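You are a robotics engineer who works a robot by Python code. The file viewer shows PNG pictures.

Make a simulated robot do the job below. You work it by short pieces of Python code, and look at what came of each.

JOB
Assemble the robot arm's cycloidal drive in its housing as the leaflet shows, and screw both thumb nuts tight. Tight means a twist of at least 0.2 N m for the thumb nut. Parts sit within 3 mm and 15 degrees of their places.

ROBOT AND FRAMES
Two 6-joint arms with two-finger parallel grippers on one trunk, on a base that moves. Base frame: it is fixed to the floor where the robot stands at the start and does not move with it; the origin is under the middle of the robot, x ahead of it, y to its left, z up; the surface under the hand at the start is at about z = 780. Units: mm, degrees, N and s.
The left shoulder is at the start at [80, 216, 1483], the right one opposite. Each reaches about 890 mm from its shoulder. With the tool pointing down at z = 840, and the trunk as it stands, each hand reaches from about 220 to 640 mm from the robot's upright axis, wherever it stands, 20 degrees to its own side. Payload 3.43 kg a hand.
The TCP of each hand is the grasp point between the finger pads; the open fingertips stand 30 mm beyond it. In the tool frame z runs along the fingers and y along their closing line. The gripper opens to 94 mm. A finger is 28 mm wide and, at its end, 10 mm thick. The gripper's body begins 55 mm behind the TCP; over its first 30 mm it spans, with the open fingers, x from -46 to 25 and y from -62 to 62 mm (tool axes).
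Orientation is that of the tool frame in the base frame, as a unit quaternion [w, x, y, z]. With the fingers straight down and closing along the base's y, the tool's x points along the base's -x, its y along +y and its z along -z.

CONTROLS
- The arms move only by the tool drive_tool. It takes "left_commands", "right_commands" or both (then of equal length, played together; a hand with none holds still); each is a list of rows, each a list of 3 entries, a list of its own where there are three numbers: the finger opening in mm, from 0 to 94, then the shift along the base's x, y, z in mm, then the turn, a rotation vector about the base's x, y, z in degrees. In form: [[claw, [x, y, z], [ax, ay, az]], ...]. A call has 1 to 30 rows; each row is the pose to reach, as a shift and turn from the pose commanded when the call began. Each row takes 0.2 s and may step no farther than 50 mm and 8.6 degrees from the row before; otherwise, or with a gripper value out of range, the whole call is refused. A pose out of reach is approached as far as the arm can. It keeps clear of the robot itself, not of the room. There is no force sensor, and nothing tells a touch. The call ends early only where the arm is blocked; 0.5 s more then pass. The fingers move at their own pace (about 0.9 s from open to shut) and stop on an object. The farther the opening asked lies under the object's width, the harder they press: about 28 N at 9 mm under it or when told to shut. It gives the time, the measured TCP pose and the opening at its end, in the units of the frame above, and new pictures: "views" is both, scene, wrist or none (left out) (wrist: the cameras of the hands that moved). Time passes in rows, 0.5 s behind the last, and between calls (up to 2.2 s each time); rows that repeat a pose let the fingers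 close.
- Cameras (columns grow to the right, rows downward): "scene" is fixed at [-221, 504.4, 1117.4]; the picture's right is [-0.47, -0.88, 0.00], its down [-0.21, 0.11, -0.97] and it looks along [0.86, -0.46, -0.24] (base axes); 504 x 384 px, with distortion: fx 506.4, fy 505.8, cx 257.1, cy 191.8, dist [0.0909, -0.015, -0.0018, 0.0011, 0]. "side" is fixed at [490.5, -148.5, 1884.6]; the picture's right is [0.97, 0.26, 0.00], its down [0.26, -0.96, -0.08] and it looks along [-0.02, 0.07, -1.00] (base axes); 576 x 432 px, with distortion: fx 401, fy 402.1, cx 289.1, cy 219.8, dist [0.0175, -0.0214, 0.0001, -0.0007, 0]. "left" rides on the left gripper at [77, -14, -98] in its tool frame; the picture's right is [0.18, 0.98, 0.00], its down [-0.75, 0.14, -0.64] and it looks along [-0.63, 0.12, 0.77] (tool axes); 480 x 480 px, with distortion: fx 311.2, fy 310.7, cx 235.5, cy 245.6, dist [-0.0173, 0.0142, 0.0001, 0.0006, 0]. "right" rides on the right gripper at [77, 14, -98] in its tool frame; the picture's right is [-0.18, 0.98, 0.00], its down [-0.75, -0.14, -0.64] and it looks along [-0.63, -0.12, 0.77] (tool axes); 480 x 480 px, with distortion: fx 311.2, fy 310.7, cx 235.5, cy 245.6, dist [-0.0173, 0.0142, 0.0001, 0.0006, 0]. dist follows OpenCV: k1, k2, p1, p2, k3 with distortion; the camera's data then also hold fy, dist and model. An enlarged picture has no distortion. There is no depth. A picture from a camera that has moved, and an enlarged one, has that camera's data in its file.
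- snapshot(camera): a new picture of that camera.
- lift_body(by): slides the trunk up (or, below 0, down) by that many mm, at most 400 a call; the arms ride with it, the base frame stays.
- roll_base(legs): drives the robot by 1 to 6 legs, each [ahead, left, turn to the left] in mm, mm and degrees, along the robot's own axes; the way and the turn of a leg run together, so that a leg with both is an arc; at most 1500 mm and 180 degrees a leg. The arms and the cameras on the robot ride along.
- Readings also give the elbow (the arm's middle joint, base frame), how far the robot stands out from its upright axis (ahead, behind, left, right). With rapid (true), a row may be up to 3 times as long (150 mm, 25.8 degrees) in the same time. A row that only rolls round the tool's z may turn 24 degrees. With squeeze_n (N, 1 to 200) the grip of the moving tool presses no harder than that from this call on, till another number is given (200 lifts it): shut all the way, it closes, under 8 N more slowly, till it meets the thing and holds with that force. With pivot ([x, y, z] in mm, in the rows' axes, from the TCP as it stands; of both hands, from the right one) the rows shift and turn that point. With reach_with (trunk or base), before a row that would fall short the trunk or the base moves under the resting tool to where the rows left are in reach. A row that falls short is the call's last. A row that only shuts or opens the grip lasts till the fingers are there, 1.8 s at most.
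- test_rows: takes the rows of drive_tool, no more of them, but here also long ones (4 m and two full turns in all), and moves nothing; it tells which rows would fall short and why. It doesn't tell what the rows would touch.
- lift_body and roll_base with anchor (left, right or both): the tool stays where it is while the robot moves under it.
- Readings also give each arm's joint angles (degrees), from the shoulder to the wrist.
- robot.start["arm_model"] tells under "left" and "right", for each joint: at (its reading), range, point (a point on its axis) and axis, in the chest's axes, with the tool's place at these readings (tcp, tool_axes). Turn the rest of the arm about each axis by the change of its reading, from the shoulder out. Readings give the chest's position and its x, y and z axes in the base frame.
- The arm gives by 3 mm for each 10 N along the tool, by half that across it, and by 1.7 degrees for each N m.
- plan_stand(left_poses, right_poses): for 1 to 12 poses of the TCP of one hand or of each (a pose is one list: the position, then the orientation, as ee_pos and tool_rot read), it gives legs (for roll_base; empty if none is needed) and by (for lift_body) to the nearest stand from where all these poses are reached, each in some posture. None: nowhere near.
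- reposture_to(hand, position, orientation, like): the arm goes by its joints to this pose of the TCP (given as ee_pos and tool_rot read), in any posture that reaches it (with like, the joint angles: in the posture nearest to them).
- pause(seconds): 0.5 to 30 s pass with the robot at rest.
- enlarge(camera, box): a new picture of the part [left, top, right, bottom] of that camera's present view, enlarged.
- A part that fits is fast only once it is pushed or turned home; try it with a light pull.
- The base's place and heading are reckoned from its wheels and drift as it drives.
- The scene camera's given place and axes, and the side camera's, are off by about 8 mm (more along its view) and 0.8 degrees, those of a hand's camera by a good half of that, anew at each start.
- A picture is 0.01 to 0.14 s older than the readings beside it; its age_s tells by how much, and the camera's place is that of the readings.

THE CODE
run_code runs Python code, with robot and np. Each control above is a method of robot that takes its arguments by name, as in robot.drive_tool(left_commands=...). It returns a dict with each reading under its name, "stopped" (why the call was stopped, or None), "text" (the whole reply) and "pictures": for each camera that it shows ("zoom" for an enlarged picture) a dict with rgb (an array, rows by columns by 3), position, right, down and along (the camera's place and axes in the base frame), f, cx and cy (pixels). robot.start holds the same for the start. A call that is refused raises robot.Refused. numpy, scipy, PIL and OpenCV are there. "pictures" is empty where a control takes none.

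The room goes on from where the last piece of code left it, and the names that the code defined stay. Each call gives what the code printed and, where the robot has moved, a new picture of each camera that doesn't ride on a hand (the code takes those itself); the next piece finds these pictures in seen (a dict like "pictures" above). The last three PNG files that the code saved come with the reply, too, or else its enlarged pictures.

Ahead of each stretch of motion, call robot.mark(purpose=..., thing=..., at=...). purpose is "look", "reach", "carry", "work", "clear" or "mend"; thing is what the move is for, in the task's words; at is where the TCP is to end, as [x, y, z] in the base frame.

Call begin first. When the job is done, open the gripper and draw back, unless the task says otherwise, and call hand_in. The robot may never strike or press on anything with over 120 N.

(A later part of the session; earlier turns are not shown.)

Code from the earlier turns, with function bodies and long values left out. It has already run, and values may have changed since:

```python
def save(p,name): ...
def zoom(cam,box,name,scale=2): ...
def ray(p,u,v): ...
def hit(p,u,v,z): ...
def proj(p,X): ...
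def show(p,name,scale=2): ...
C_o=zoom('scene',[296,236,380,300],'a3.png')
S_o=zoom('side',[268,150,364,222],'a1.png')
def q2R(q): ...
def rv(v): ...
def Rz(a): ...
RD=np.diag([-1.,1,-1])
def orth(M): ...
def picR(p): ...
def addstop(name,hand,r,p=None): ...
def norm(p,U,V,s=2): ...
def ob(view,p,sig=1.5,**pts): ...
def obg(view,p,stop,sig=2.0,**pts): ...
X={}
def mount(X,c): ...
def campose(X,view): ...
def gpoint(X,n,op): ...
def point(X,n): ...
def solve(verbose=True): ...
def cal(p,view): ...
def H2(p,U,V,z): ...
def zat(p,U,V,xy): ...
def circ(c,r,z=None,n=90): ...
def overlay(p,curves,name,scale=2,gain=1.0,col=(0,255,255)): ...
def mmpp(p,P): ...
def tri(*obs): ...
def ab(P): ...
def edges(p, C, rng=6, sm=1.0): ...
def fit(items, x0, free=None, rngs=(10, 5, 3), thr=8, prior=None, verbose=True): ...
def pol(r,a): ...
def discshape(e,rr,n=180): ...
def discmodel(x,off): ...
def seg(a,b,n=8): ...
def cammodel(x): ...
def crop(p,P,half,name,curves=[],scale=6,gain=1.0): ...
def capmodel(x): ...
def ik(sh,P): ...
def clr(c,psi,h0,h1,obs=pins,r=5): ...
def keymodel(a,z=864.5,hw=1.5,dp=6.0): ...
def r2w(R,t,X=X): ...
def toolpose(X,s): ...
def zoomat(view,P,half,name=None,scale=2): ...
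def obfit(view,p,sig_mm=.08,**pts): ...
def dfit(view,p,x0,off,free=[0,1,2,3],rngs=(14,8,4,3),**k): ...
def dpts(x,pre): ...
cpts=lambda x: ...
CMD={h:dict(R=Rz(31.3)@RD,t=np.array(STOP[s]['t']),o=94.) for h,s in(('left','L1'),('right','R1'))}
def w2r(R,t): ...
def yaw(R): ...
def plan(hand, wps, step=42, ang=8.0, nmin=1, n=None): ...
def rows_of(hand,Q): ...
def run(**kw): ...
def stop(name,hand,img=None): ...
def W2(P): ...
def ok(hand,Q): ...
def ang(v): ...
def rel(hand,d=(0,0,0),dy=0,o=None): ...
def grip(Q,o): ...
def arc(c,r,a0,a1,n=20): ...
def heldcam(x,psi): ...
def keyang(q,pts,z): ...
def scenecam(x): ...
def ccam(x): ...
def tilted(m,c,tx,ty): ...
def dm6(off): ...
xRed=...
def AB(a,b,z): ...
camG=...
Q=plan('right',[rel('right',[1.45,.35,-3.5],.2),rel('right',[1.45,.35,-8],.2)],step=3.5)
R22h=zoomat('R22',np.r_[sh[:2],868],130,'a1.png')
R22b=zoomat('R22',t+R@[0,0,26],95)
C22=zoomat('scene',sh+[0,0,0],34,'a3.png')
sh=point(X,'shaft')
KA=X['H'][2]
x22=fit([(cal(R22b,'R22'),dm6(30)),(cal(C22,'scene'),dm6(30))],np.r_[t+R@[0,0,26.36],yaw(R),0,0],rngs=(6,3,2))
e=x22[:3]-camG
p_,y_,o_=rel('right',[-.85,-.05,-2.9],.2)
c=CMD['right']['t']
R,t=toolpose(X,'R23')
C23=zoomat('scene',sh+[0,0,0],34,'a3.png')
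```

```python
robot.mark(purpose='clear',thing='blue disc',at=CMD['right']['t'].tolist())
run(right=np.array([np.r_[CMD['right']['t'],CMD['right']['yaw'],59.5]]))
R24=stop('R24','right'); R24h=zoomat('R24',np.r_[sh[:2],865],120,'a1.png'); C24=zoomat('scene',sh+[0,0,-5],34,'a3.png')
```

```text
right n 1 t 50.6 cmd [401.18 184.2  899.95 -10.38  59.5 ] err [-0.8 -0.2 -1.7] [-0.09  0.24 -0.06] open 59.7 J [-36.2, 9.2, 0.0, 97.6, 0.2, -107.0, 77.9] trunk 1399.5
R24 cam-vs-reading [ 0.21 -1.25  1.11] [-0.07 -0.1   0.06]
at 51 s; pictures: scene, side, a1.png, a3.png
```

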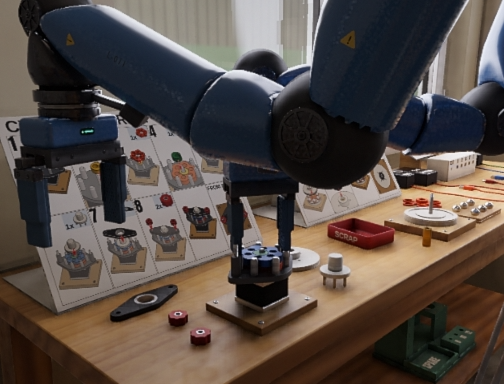

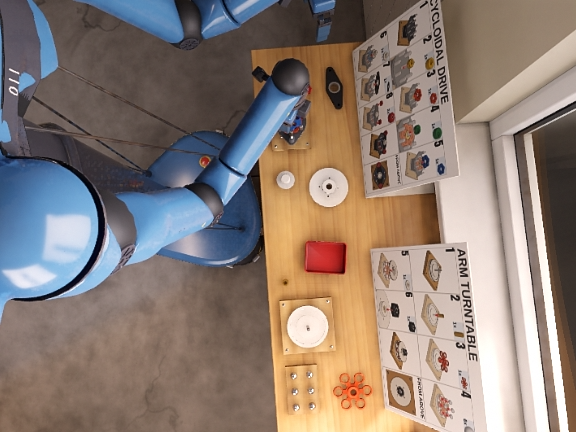

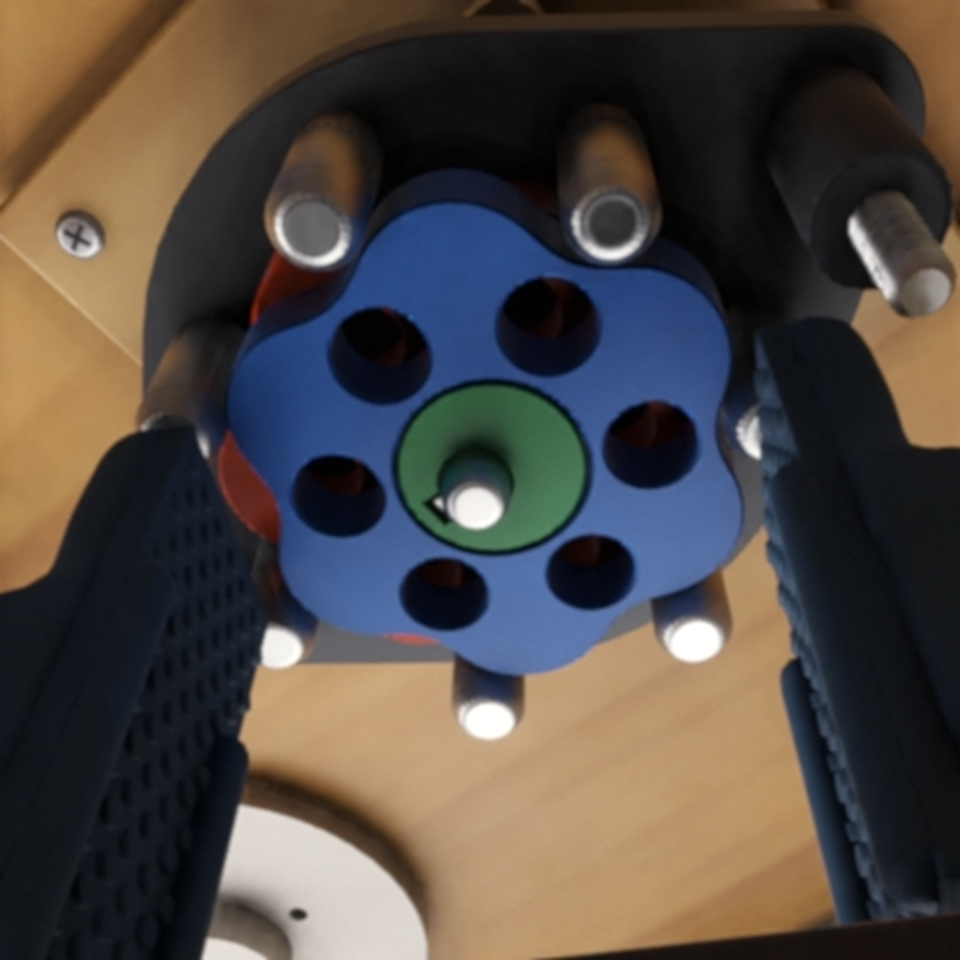

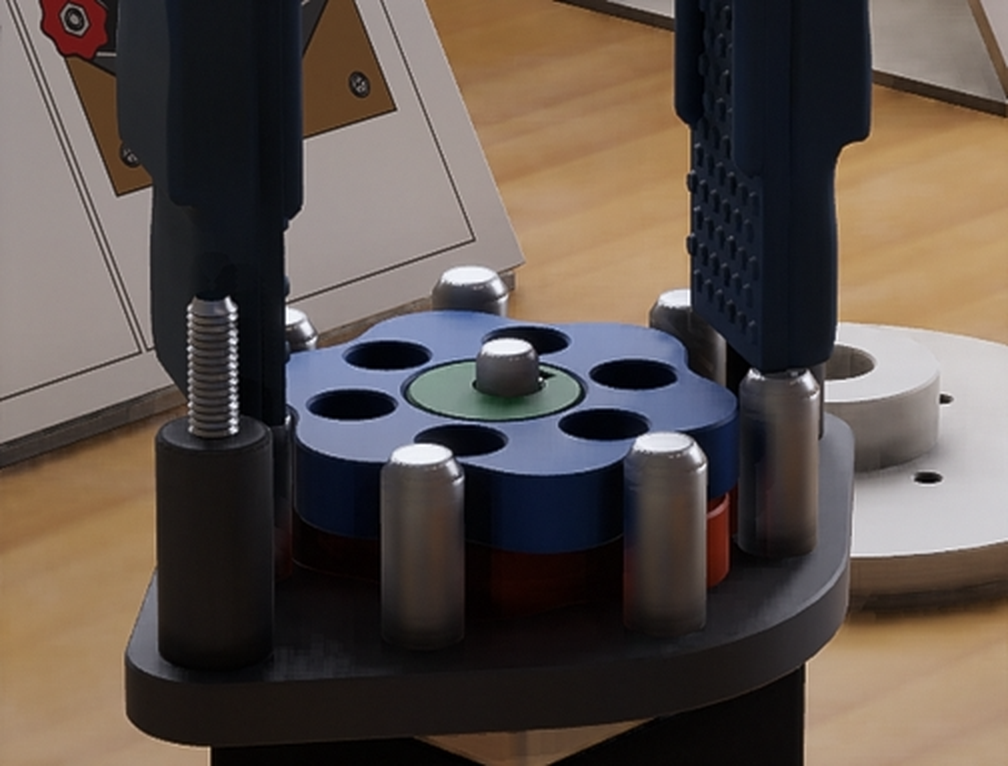

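```python
ob('R24',R24h,P5=(312,231),P4=(610,225),s4=(80,235),shaft=(476,506),P1=(489,720),P2=(693,640)); ob('R24',R24h,2.5,w2=(298,914),stA=(925,292))
solve(False); sh=point(X,'shaft'); KA=X['H'][2]
xBl=fit([(cal(R24h,'R24'),dm6(30)),(cal(C24,'scene'),lambda x:dm6(30)(x)[1:])],np.r_[camG[:2],865,KA+60,0,0],free=[0,1,2,3],rngs=(4,2)); print('blue - ideal',xBl[:3]-(sh+pol(-2.5,KA)),xBl[3]-KA-60)
def outtop(x): return [circ(x[:3],x[3],n=60)]
def pinlines(p,c,a,ks,z0,z1,r=2.5,Rp=18.5):
    out=[]
    for k in ks:
        P=np.r_[c[:2],0]+pol(Rp,a+60*k); v=P-p['position']; n=np.array([-v[1],v[0],0]); n/=np.linalg.norm(n)
        for s in(-1,1): out.append(seg(P+s*r*n+[0,0,z0],P+s*r*n+[0,0,z1],12))
    return out
def sidelines(p,c,r,z0,z1): return pinlines(p,c,0,[0],z0,z1,r,0)
co=cal(C_o,'scene'); so=cal(S_o,'side'); oT=X['p_outT']
xo=fit([(co,lambda x:[circ(x[:3],x[4],n=50),arc(np.r_[x[:2],x[6]],x[5],30,260,50)]+pinlines(co,x,x[3],[1,2,3],x[2]-45,x[2]-37,x[7],x[8])+sidelines(co,x,x[9],x[2]-20,x[2]-4)),(so,lambda x:[arc(np.r_[x[:2],x[6]],x[5],10,200,50)])],np.r_[oT,20.7,10.5,24.3,803,2.5,18.5,12],rngs=(4,3,2),thr=4)
overlay(co,[circ(xo[:3],xo[4]),circ(np.r_[xo[:2],xo[6]],xo[5])]+pinlines(co,xo,xo[3],range(6),xo[2]-48,xo[2]-30,xo[7],xo[8]),'a1.png',gain=1.5)
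robot.mark(purpose='clear',thing='blue disc',at=(CMD['right']['t']+[0,0,50]).tolist())
r=robot.lift_body(by=50); print(r['text'])
for h in CMD: CMD[h]['t']=CMD[h]['t']+[0,0,50]
print(CMD)
```

```text
rms 0.51 []
fit [401.42 183.54 865.13 -10.22   0.     0.  ] n 646 med 0.25 inl 0.98
blue - ideal [-0.03343768 -0.11582851 -4.89059359] 0.5401253920644749
fit [428.15  35.11 827.08  22.69  10.46  24.32 803.49   2.44  18.5   11.63] n 232 med 0.22 inl 0.92
time_s: 51.8
left_ee_pos: [401.9, 420.5, 1008.6]
left_tool_rot: [-0.001, -0.27, 0.963, 0.0]
left_opening: 94.1
left_joint angles: [1.5, 18.3, 0.0, 96.5, 0.0, -114.8, -1.5]
left_elbow: [145.9, 254.6, 1116.0]
right_ee_pos: [399.7, 184.6, 949.4]
right_tool_rot: [-0.002, 0.091, 0.996, -0.002]
right_opening: 59.8
right_joint angles: [-36.4, 9.3, 0.0, 97.9, 0.2, -107.4, 78.1]
right_elbow: [282.1, -106.2, 1094.9]
trunk travel left (down, up): [-779.0, 61.0]
robot x, y, heading: [65.3, -50.7, 30.9]
stands out: [579.0, 385.0, 350.0, 365.0]
chest position: [65.6, -50.2, 1446.9]
chest axes: [[0.8547, 0.5191, -0.0006], [-0.5191, 0.8547, -0.0001], [0.0004, 0.0004, 1.0]]
{'left': {'R': array([[-0.85445883, -0.51951911,  0.        ],
       [-0.51951911,  0.85445883,  0.        ],
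       [ 0.        ,  0.        , -1.        ]]), 't': array([ 401.89436132,  419.98977211, 1010.43372725]), 'o': 94.0}, 'right': {'R': array([[-0.98362103,  0.18024892,  0.        ],
       [ 0.18024892,  0.98362103,  0.        ],
       [ 0.        ,  0.        , -1.        ]]), 't': array([401.18000902, 184.2009961 , 949.95286627]), 'o': np.float64(59.5), 'yaw': np.float64(-10.38425883126936)}}
at 52 s; pictures: scene, side, a1.png
```

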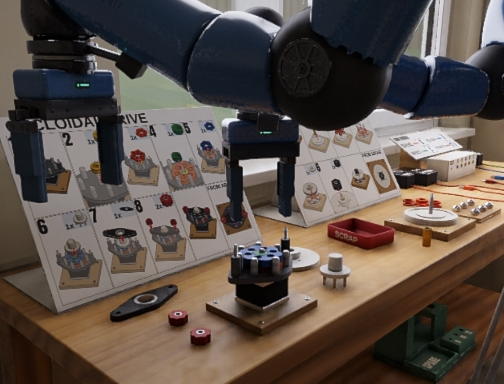

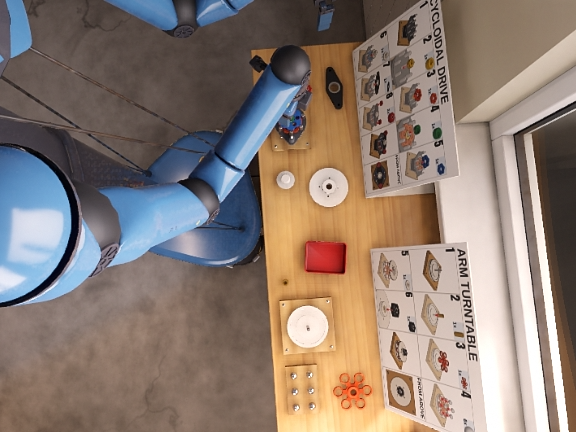

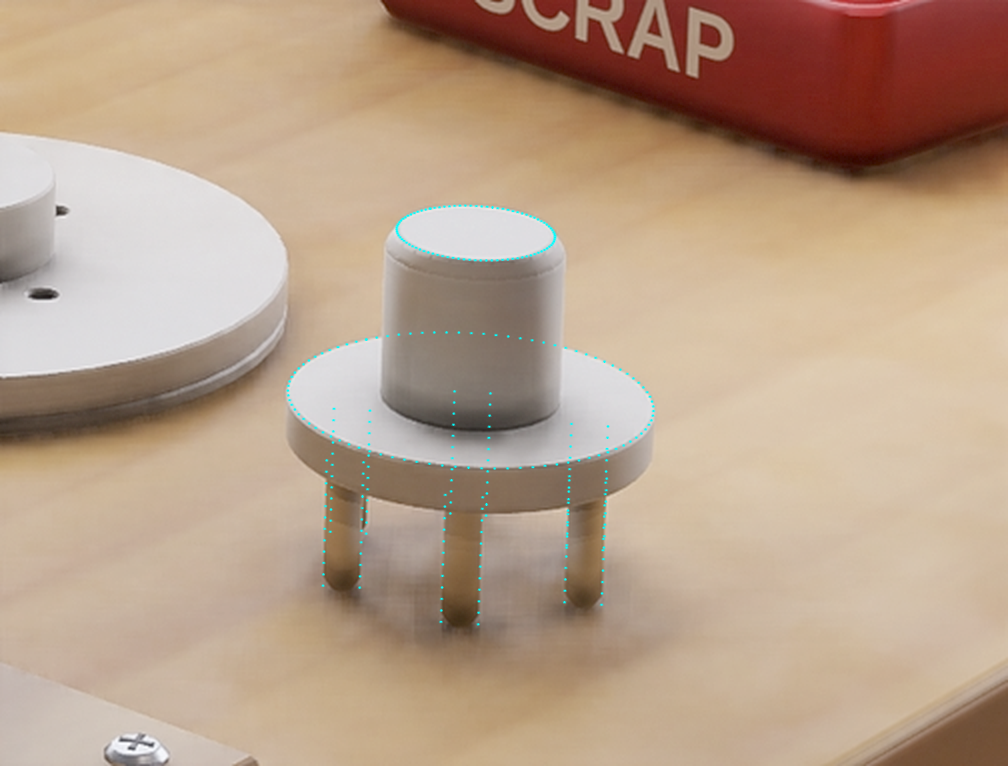

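```python
c=CMD['right']['t']; T=W2(np.r_[xo[:2],872])
Q=plan('right',[(np.r_[c[:2]*.45+T[:2]*.55,938],-14,46),(np.r_[c[:2]*.1+T[:2]*.9,905],-17,40),(T,-17,38)],step=30)
print(Q.round(0))
if ok('right',Q):
    robot.mark(purpose='reach',thing='output hub',at=[float(T[0]),float(T[1]),841])
    run(right=Q); R25=stop('R25','right','a1.png'); R25o=zoomat('R25',xo[:3]-[0,0,20],75,'a2.png'); S25=zoomat('side',sh,36,'a3.png')
```

```text
[[405. 165. 949. -11.  56.]
 [409. 139. 946. -12.  51.]
 [414. 110. 940. -14.  47.]
 [419.  81. 929. -15.  43.]
 [423.  55. 911. -17.  41.]
 [426.  42. 891. -17.  39.]
 [427.  35. 872. -17.  38.]]
every row is in reach
right n 7 t 53.7 cmd [426.98  35.34 872.   -17.    38.  ] err [-2.1  0.8 -2.1] [-0.02 -0.11 -0.02] open 37.6 J [-20.7, -10.2, 0.0, 105.4, -0.1, -95.1, 69.1] trunk 1447.0
R25 cam-vs-reading [-0.18 -1.12  0.88] [-0.01 -0.11 -0.1 ]
at 54 s; pictures: scene, side, a1.png, a2.png, a3.png
```

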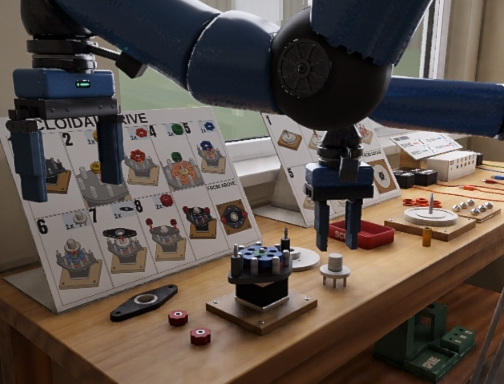

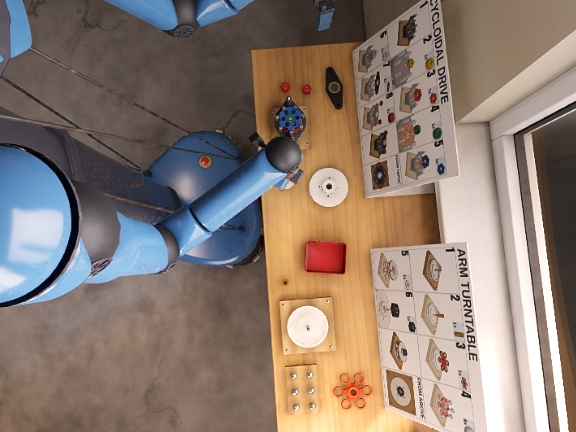

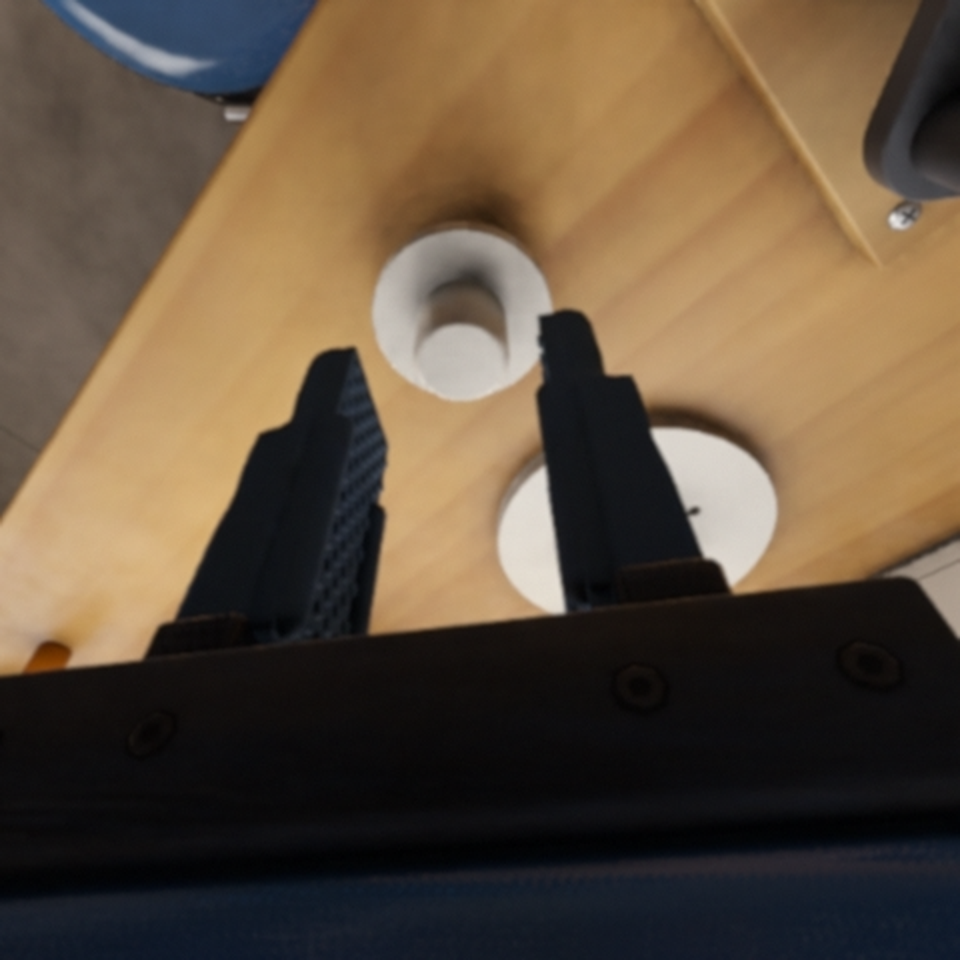

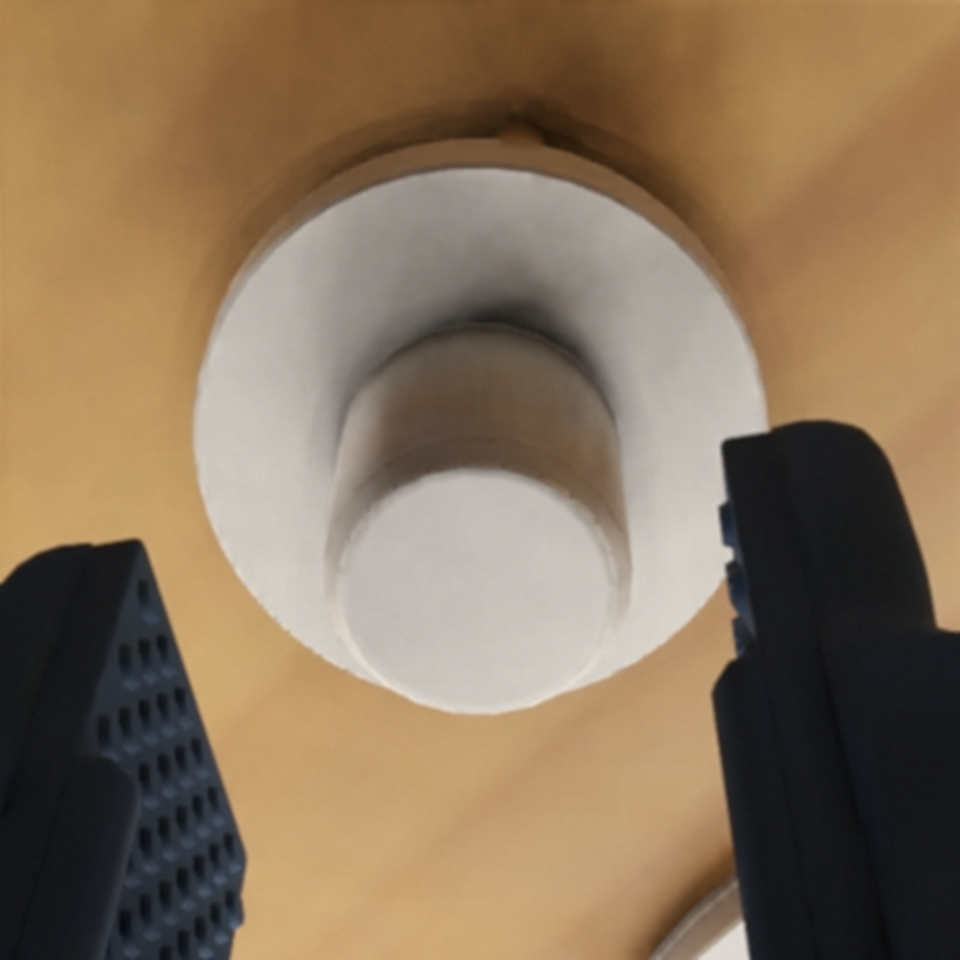

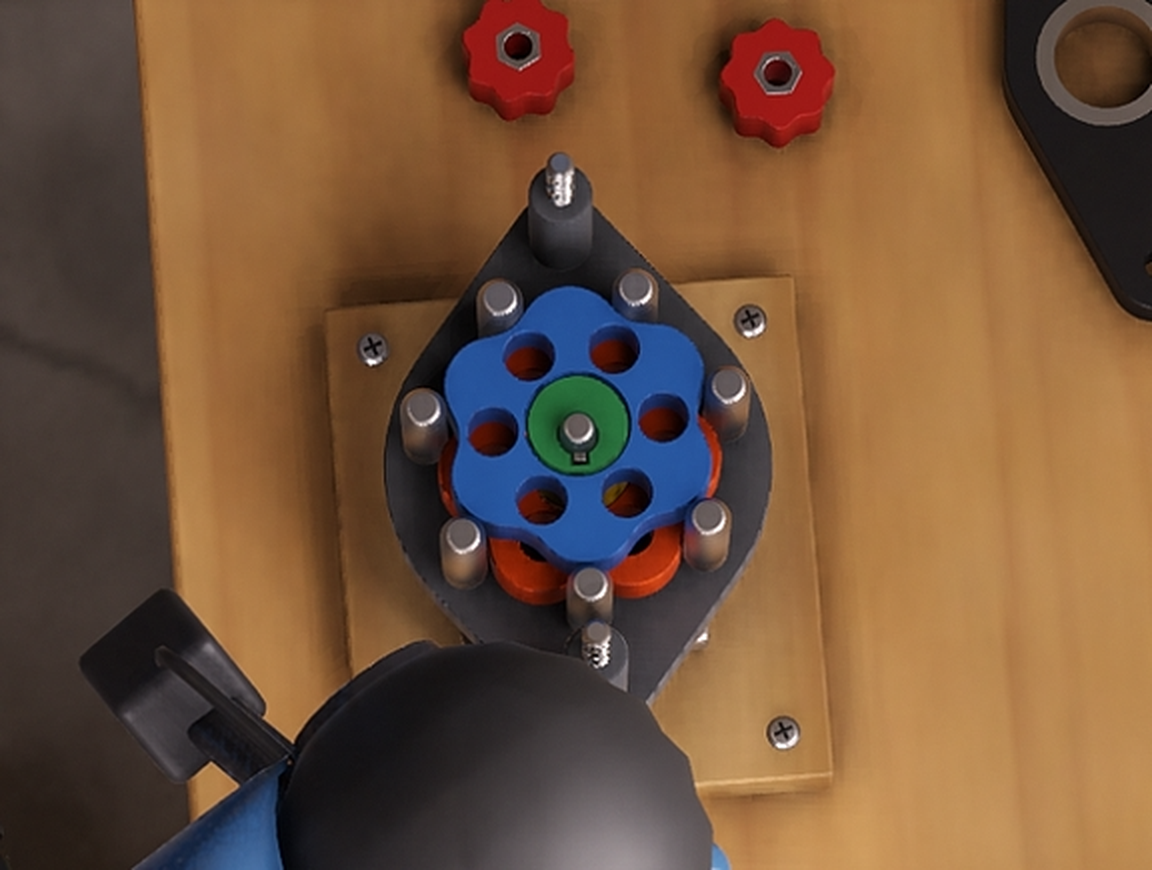

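```python
R,t=toolpose(X,'R25'); q=cal(R25o,'R25'); psi=yaw(R)
def outmodel(x,psi): return [arc(x[:3],10.46,psi+110,psi+250,25),arc(np.array(x[:3])-[0,0,23.6],24.32,psi+95,psi+300,60),arc(np.array(x[:3])-[0,0,23.6],24.32,psi+20,psi+45,10)]
o0=H2(q,480,590,827.1)
xo2=fit([(q,lambda x:outmodel(x,psi))],o0,rngs=(8,4,2),thr=4); ho=R.T@(xo2-t); print(ho,xo2-xo[:3])
overlay(q,outmodel(xo2,psi),'a1.png')
d=np.r_[xo2[:2]-t[:2],0]*.85; d[2]=xo2[2]+14-t[2]
Q=grip(plan('right',[rel('right',d*[1,1,.45],0,35),rel('right',d,0,32)],step=12),14)
run(right=Q); R26=stop('R26','right'); R,t=toolpose(X,'R26'); R26o=zoomat('R26',t+R@[0,0,30],80,'a2.png'); C26=zoomat('scene',t-[0,0,35],32,'a3.png')
```

```text
fit [428.05  34.87 826.78] n 84 med 0.44 inl 0.92
[-1.98548823  0.16388387 43.56812963] [-0.09642771 -0.24671297 -0.29524005]
right n 4 t 55.3 cmd [428.74  34.97 842.44 -17.    14.  ] err [-1.4 -0.1 -2.5] [-0.02 -0.11 -0.14] open 22.5 J [-20.2, -9.7, 0.0, 99.7, -0.1, -90.0, 68.6] trunk 1446.9
R26 cam-vs-reading [ 0.57 -0.79  1.23] [-0.09  0.07  0.08]
at 55 s; pictures: scene, side, a1.png, a2.png, a3.png
```

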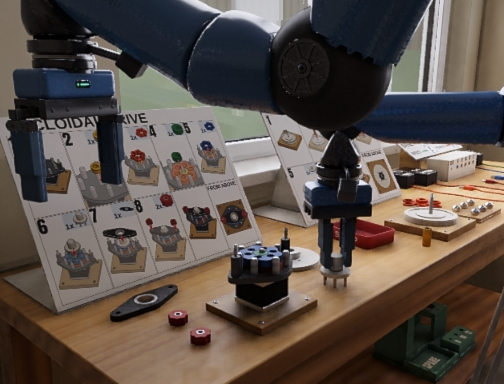

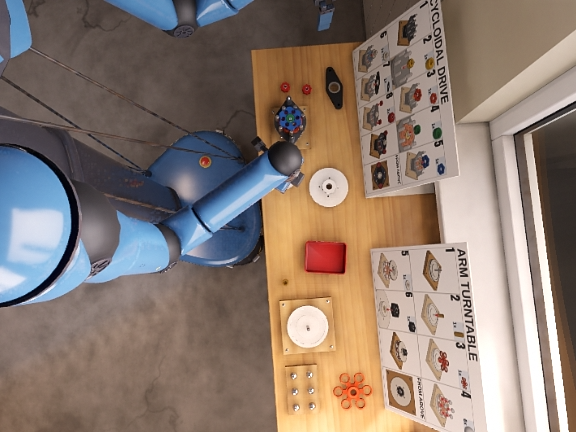

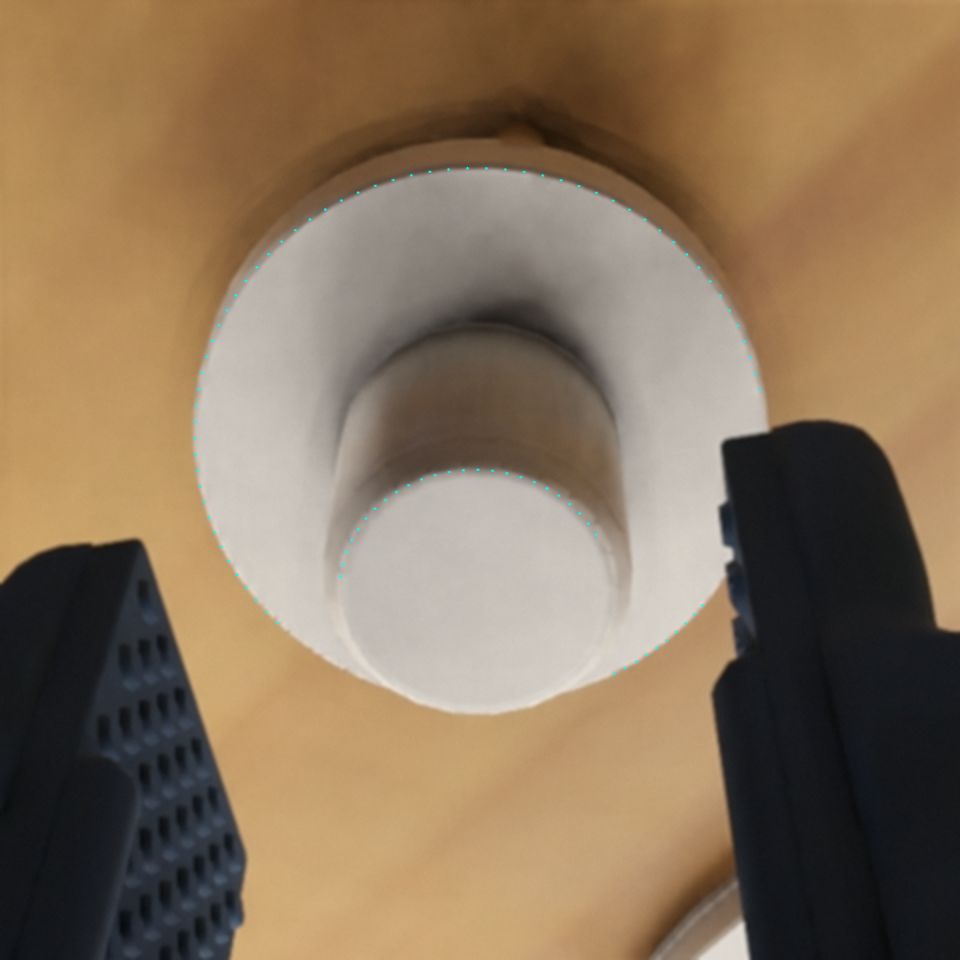

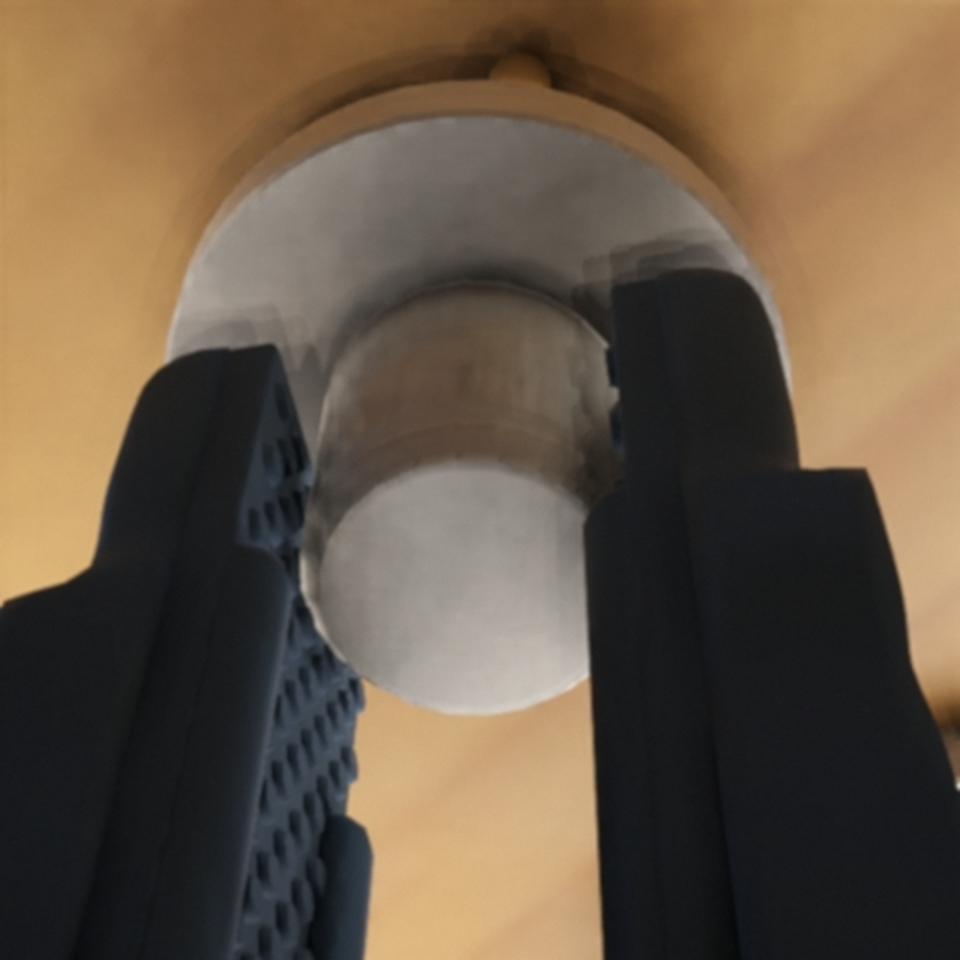

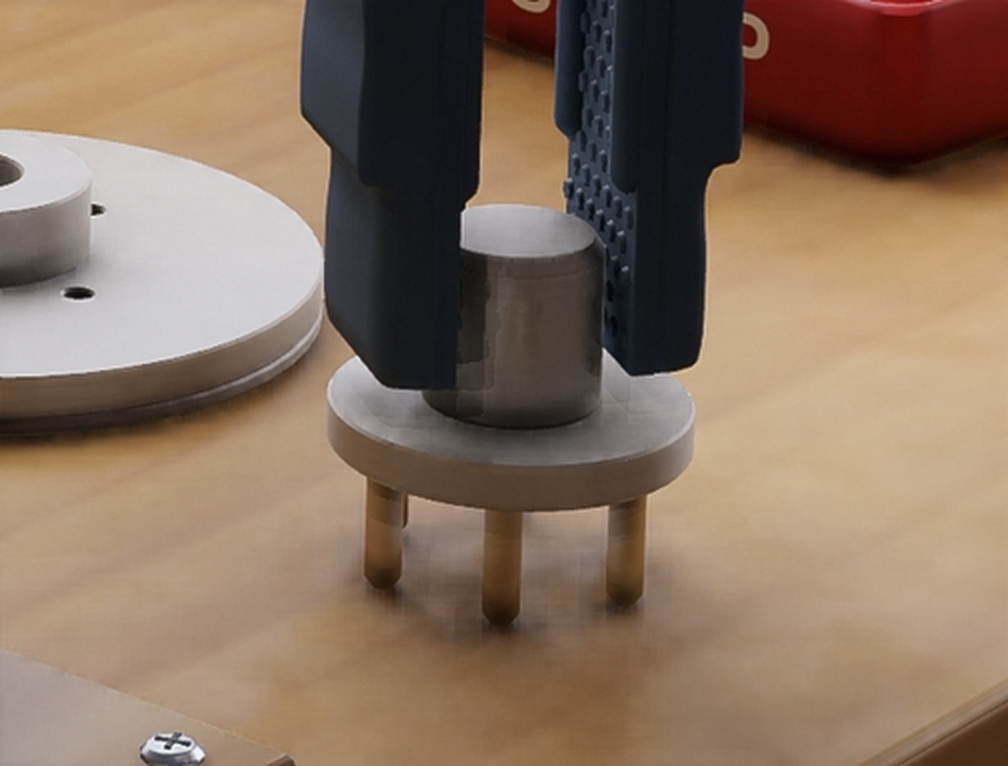

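```python
R,t=toolpose(X,'R26'); q=cal(R26o,'R26'); psi=yaw(R); c26=cal(C26,'scene')
def heldout(x,psi): return [arc(x[:3],10.46,psi+125,psi+235,25),arc(x[:3],10.46,psi-45,psi+25,20),arc(np.array(x[:3])-[0,0,23.6],24.32,psi+115,psi+240,50)]
def sceneout(p): return lambda x:[arc(np.array(x[:3])-[0,0,23.6],24.32,70,230,50)]+pinlines(p,x,x[3],[1,2,3],x[2]-45,x[2]-37,2.44,18.5)
xo3=fit([(q,lambda x:heldout(x,psi))],np.r_[t+R@[0,0,14],22.7],free=[0,1,2],rngs=(10,5,2),thr=3); ho=R.T@(xo3[:3]-t)
xo4=fit([(c26,sceneout(c26))],xo[:4],free=[0,1,3],rngs=(4,2),thr=3); dO=xo4[3]-psi; print(ho,dO)
aH=(xBl[3]+30+xRed[3]+60)/2; print('holes',aH); cH=(xBl[:2]+xRed[:2])/2; print(cH-sh[:2])
psi=aH-dO; T=W2(np.r_[sh[:2],869+48]-Rz(psi)@RD@ho)+[.6,.2,1.3]; c=CMD['right']['t']; u=(T-c)*[1,1,0]; u/=np.linalg.norm(u)
Q=plan('right',[(c+[0,0,40],-17,14),(np.r_[(c+u*25)[:2],935],-18,14),(np.r_[(c+u*70)[:2],962],-19,14),(np.r_[(T-u*18)[:2],960],psi,14),(T,psi,14)],step=28)
print(Q.round(0))
if ok('right',Q):
    robot.mark(purpose='carry',thing='output hub',at=[float(T[0]),float(T[1]),910])
    run(right=Q); R27=stop('R27','right'); R,t=toolpose(X,'R27')
    R27h=zoomat('R27',np.r_[sh[:2],870],110,'a1.png'); R27o=zoomat('R27',t+R@[0,0,30],80); C27=zoomat('scene',sh+[0,0,8],34,'a3.png')
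```

```text
fit [428.44  34.22 826.12  22.7 ] n 77 med 0.25 inl 0.96
fit [428.15  34.18 827.08  22.23] n 105 med 0.07 inl 0.9
[ 0.30424824 -0.13870202 14.39375108] 39.324363076145005
holes 19.555595428281663
[ 0.05342325 -0.24824542]
[[429.  35. 862. -17.  14.]
 [429.  35. 886. -17.  14.]
 [427.  45. 915. -17.  14.]
 [423.  64. 940. -18.  14.]
 [418.  93. 960. -19.  14.]
 [412. 125. 962. -19.  14.]
 [407. 155. 961. -20.  14.]
 [404. 173. 953. -20.  14.]
 [402. 182. 933. -20.  14.]]
every row is in reach
right n 9 t 57.5 cmd [402.05 181.76 932.69 -19.77  14.  ] err [-1.1  0.3 -2.3] [ 0.11 -0.02  0.18] open 22.5 J [-36.3, 8.6, 0.0, 95.5, -0.1, -104.0, 87.1] trunk 1447.0
R27 cam-vs-reading [-0.25  0.95 -0.53] [-0.14 -0.11  0.03]
at 58 s; pictures: scene, side, a1.png, a3.png
```

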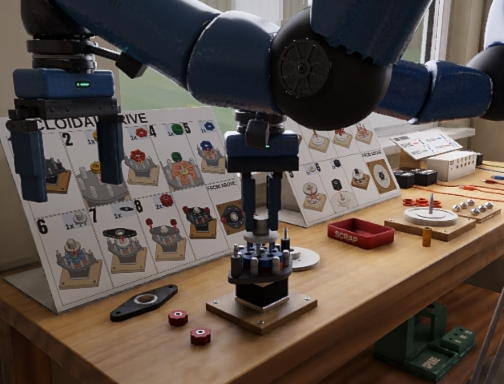

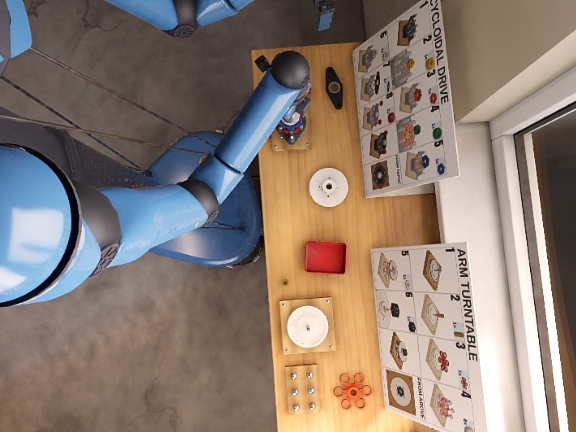

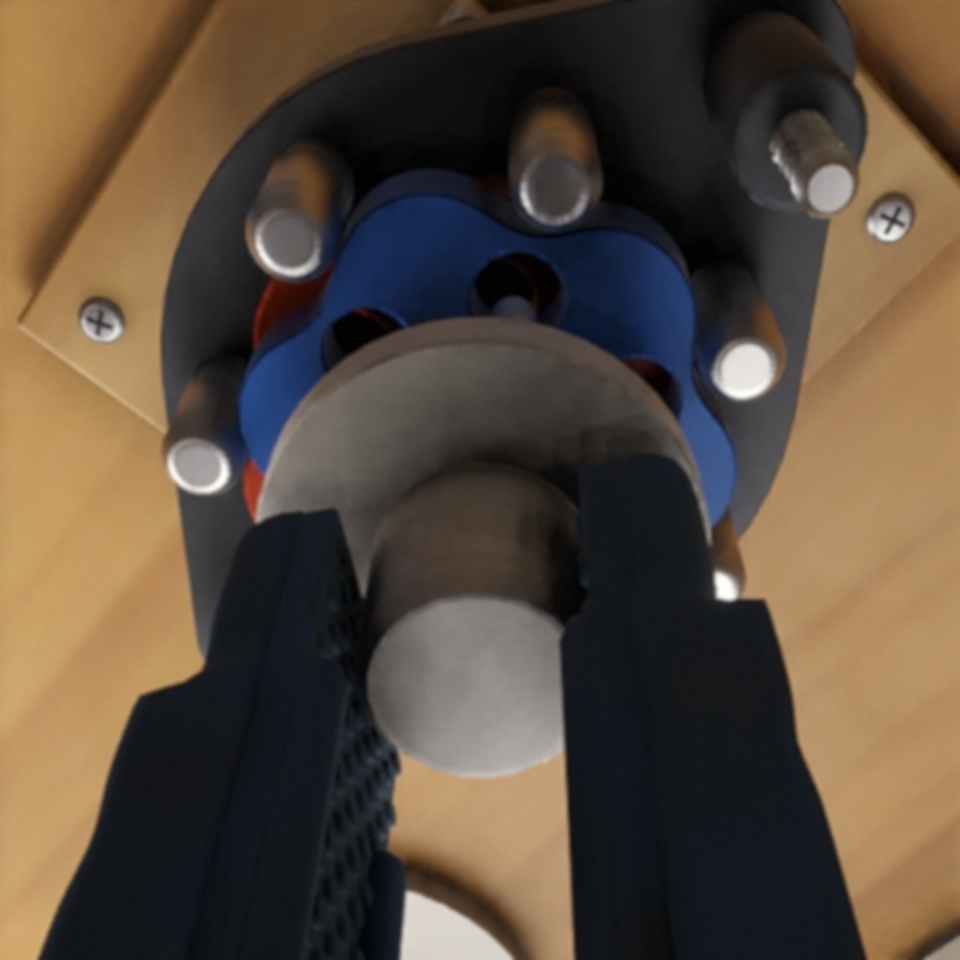

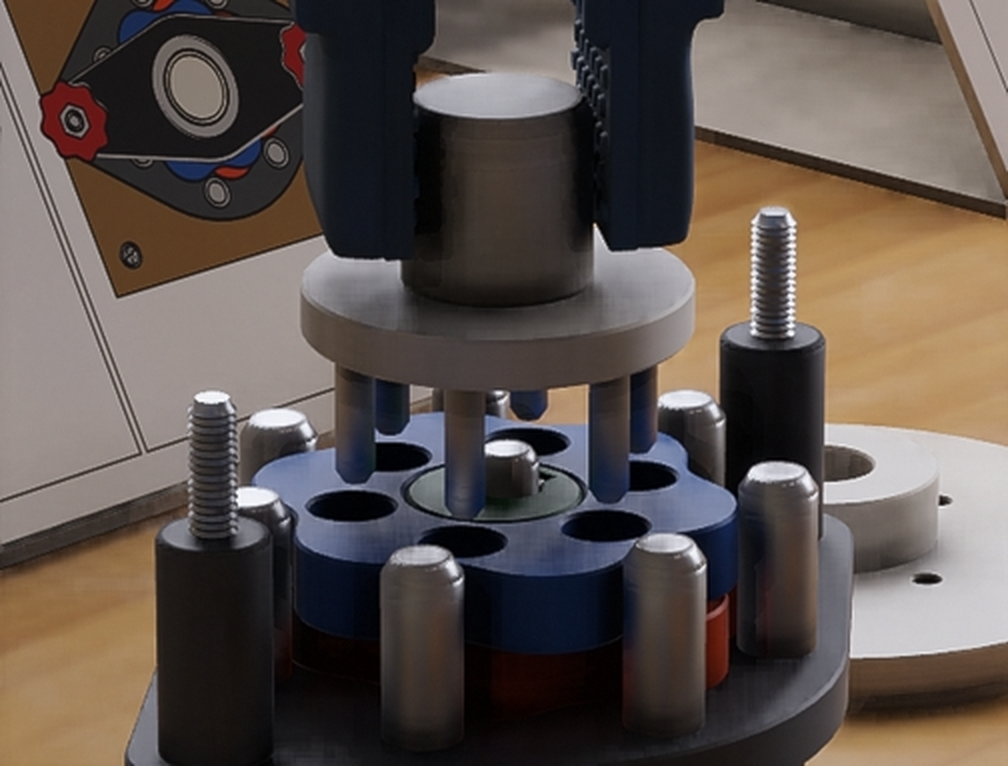

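```python
ob('R27',R27h,P5=(288,242),P4=(553,187),stA=(831,188),s4=(101,321),s2=(890,218),P6=(199,465),P3=(744,369))
solve(False); sh=point(X,'shaft'); KA=X['H'][2]; R,t=toolpose(X,'R27'); print(t,yaw(R),X['s_R27'].round(2)); psi=yaw(R)
q=cal(R27o,'R27'); c27=cal(C27,'scene')
def T6(m): return lambda x:tilted(m(x),np.array(x[:3])-[0,0,45],x[4],x[5])
def sceneout2(p): return lambda x:[circ(x[:3],10.46,n=50),arc(np.array(x[:3])-[0,0,23.6],24.32,50,255,50)]+pinlines(p,x,x[3],[1,2,3],x[2]-45,x[2]-35,2.44,18.5)+pinlines(p,x,x[3],[0,4,5],x[2]-46,x[2]-43.5,2.44,18.5)
x27=fit([(q,T6(lambda x:heldout(x,psi))),(c27,T6(sceneout2(c27)))],np.r_[t+R@ho,psi+dO,0,0],rngs=(8,4,2),thr=3)
overlay(c27,T6(sceneout2(c27))(x27),'a2.png',gain=1.5); overlay(q,T6(lambda x:heldout(x,psi))(x27),'a1.png',gain=1.5)
print('tips centre - shaft',x27[:3]-sh-[0,0,48],'turn',x27[3]-aH,'pred',t+R@ho-sh)
```

```text
rms 0.52 []
[402.32188803 182.72321263 930.26315789] -19.585635394455903 [ 0.33  0.36  0.13  0.01 -0.05 -0.02]
fit [401.88 182.81 916.33  20.1    0.09  -0.08] n 263 med 0.32 inl 0.92
tips centre - shaft [-0.42659662  1.52117755 -1.67480978] turn 0.5400932656967967 pred [-0.28694964  1.41700016 45.86179617]
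at 58 s; pictures: a2.png, a1.png
```

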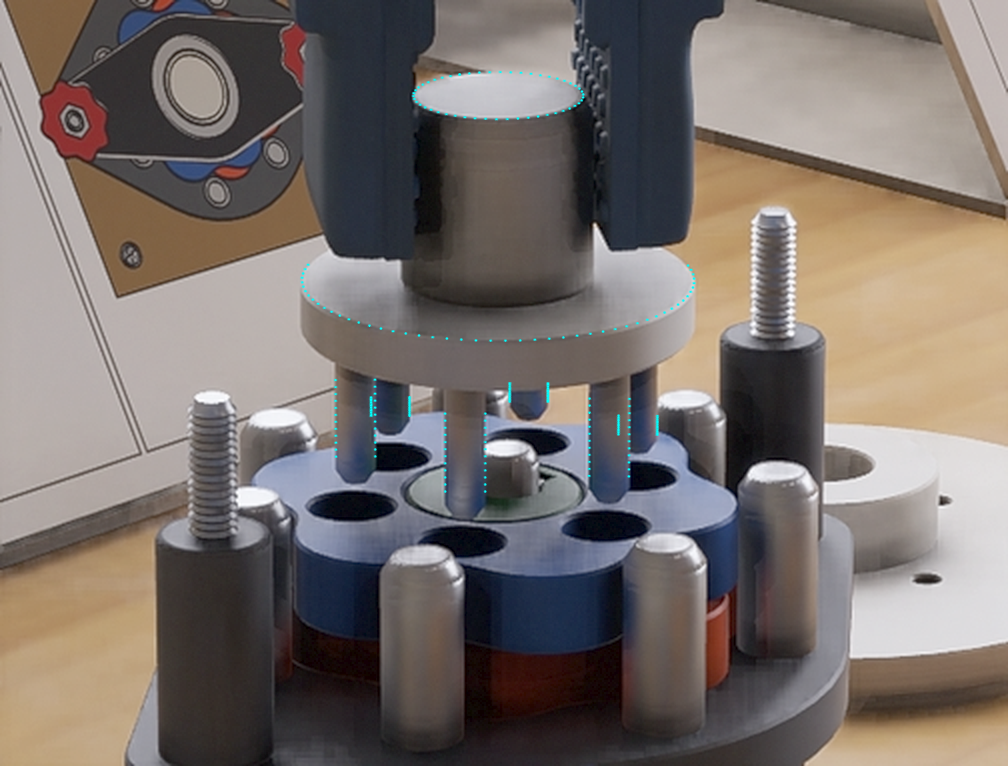

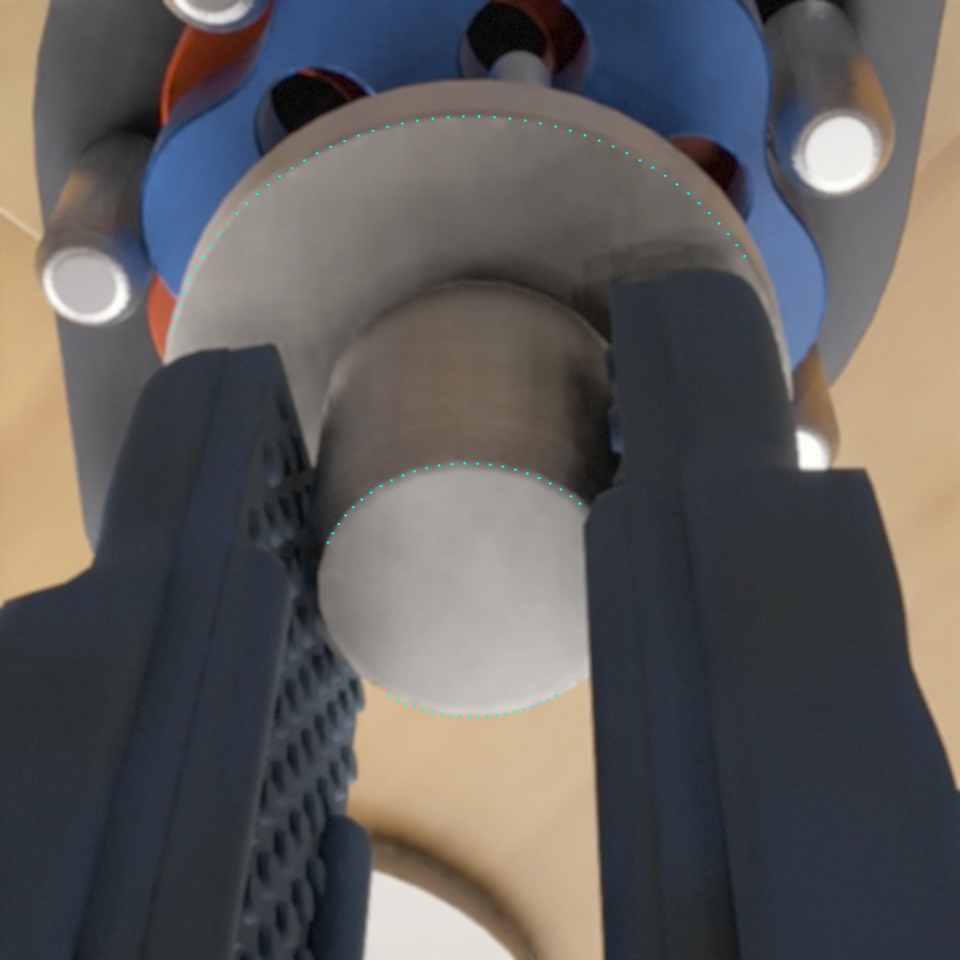

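```python
Q=plan('right',[rel('right',[.25,-1.2,-3],-.5),rel('right',[.25,-1.2,-11.3],-.5)],step=3.5)
run(right=Q); R28=stop('R28','right'); R,t=toolpose(X,'R28')
R28h=zoomat('R28',np.r_[sh[:2],870],120,'a1.png'); R28o=zoomat('R28',t+R@[0,0,30],80); C28=zoomat('scene',sh+[0,0,6],32,'a3.png')
```

```text
right n 4 t 58.6 cmd [402.3  180.56 921.39 -20.27  14.  ] err [ 0.5 -0.3 -2.7] [ 0.23 -0.04  0.23] open 22.5 J [-36.0, 8.0, 0.0, 94.3, -0.1, -102.2, 87.4] trunk 1446.9
R28 cam-vs-reading [-1.64 -0.17  0.41] [-0.21 -0.07 -0.02]
at 59 s; pictures: scene, side, a1.png, a3.png
```

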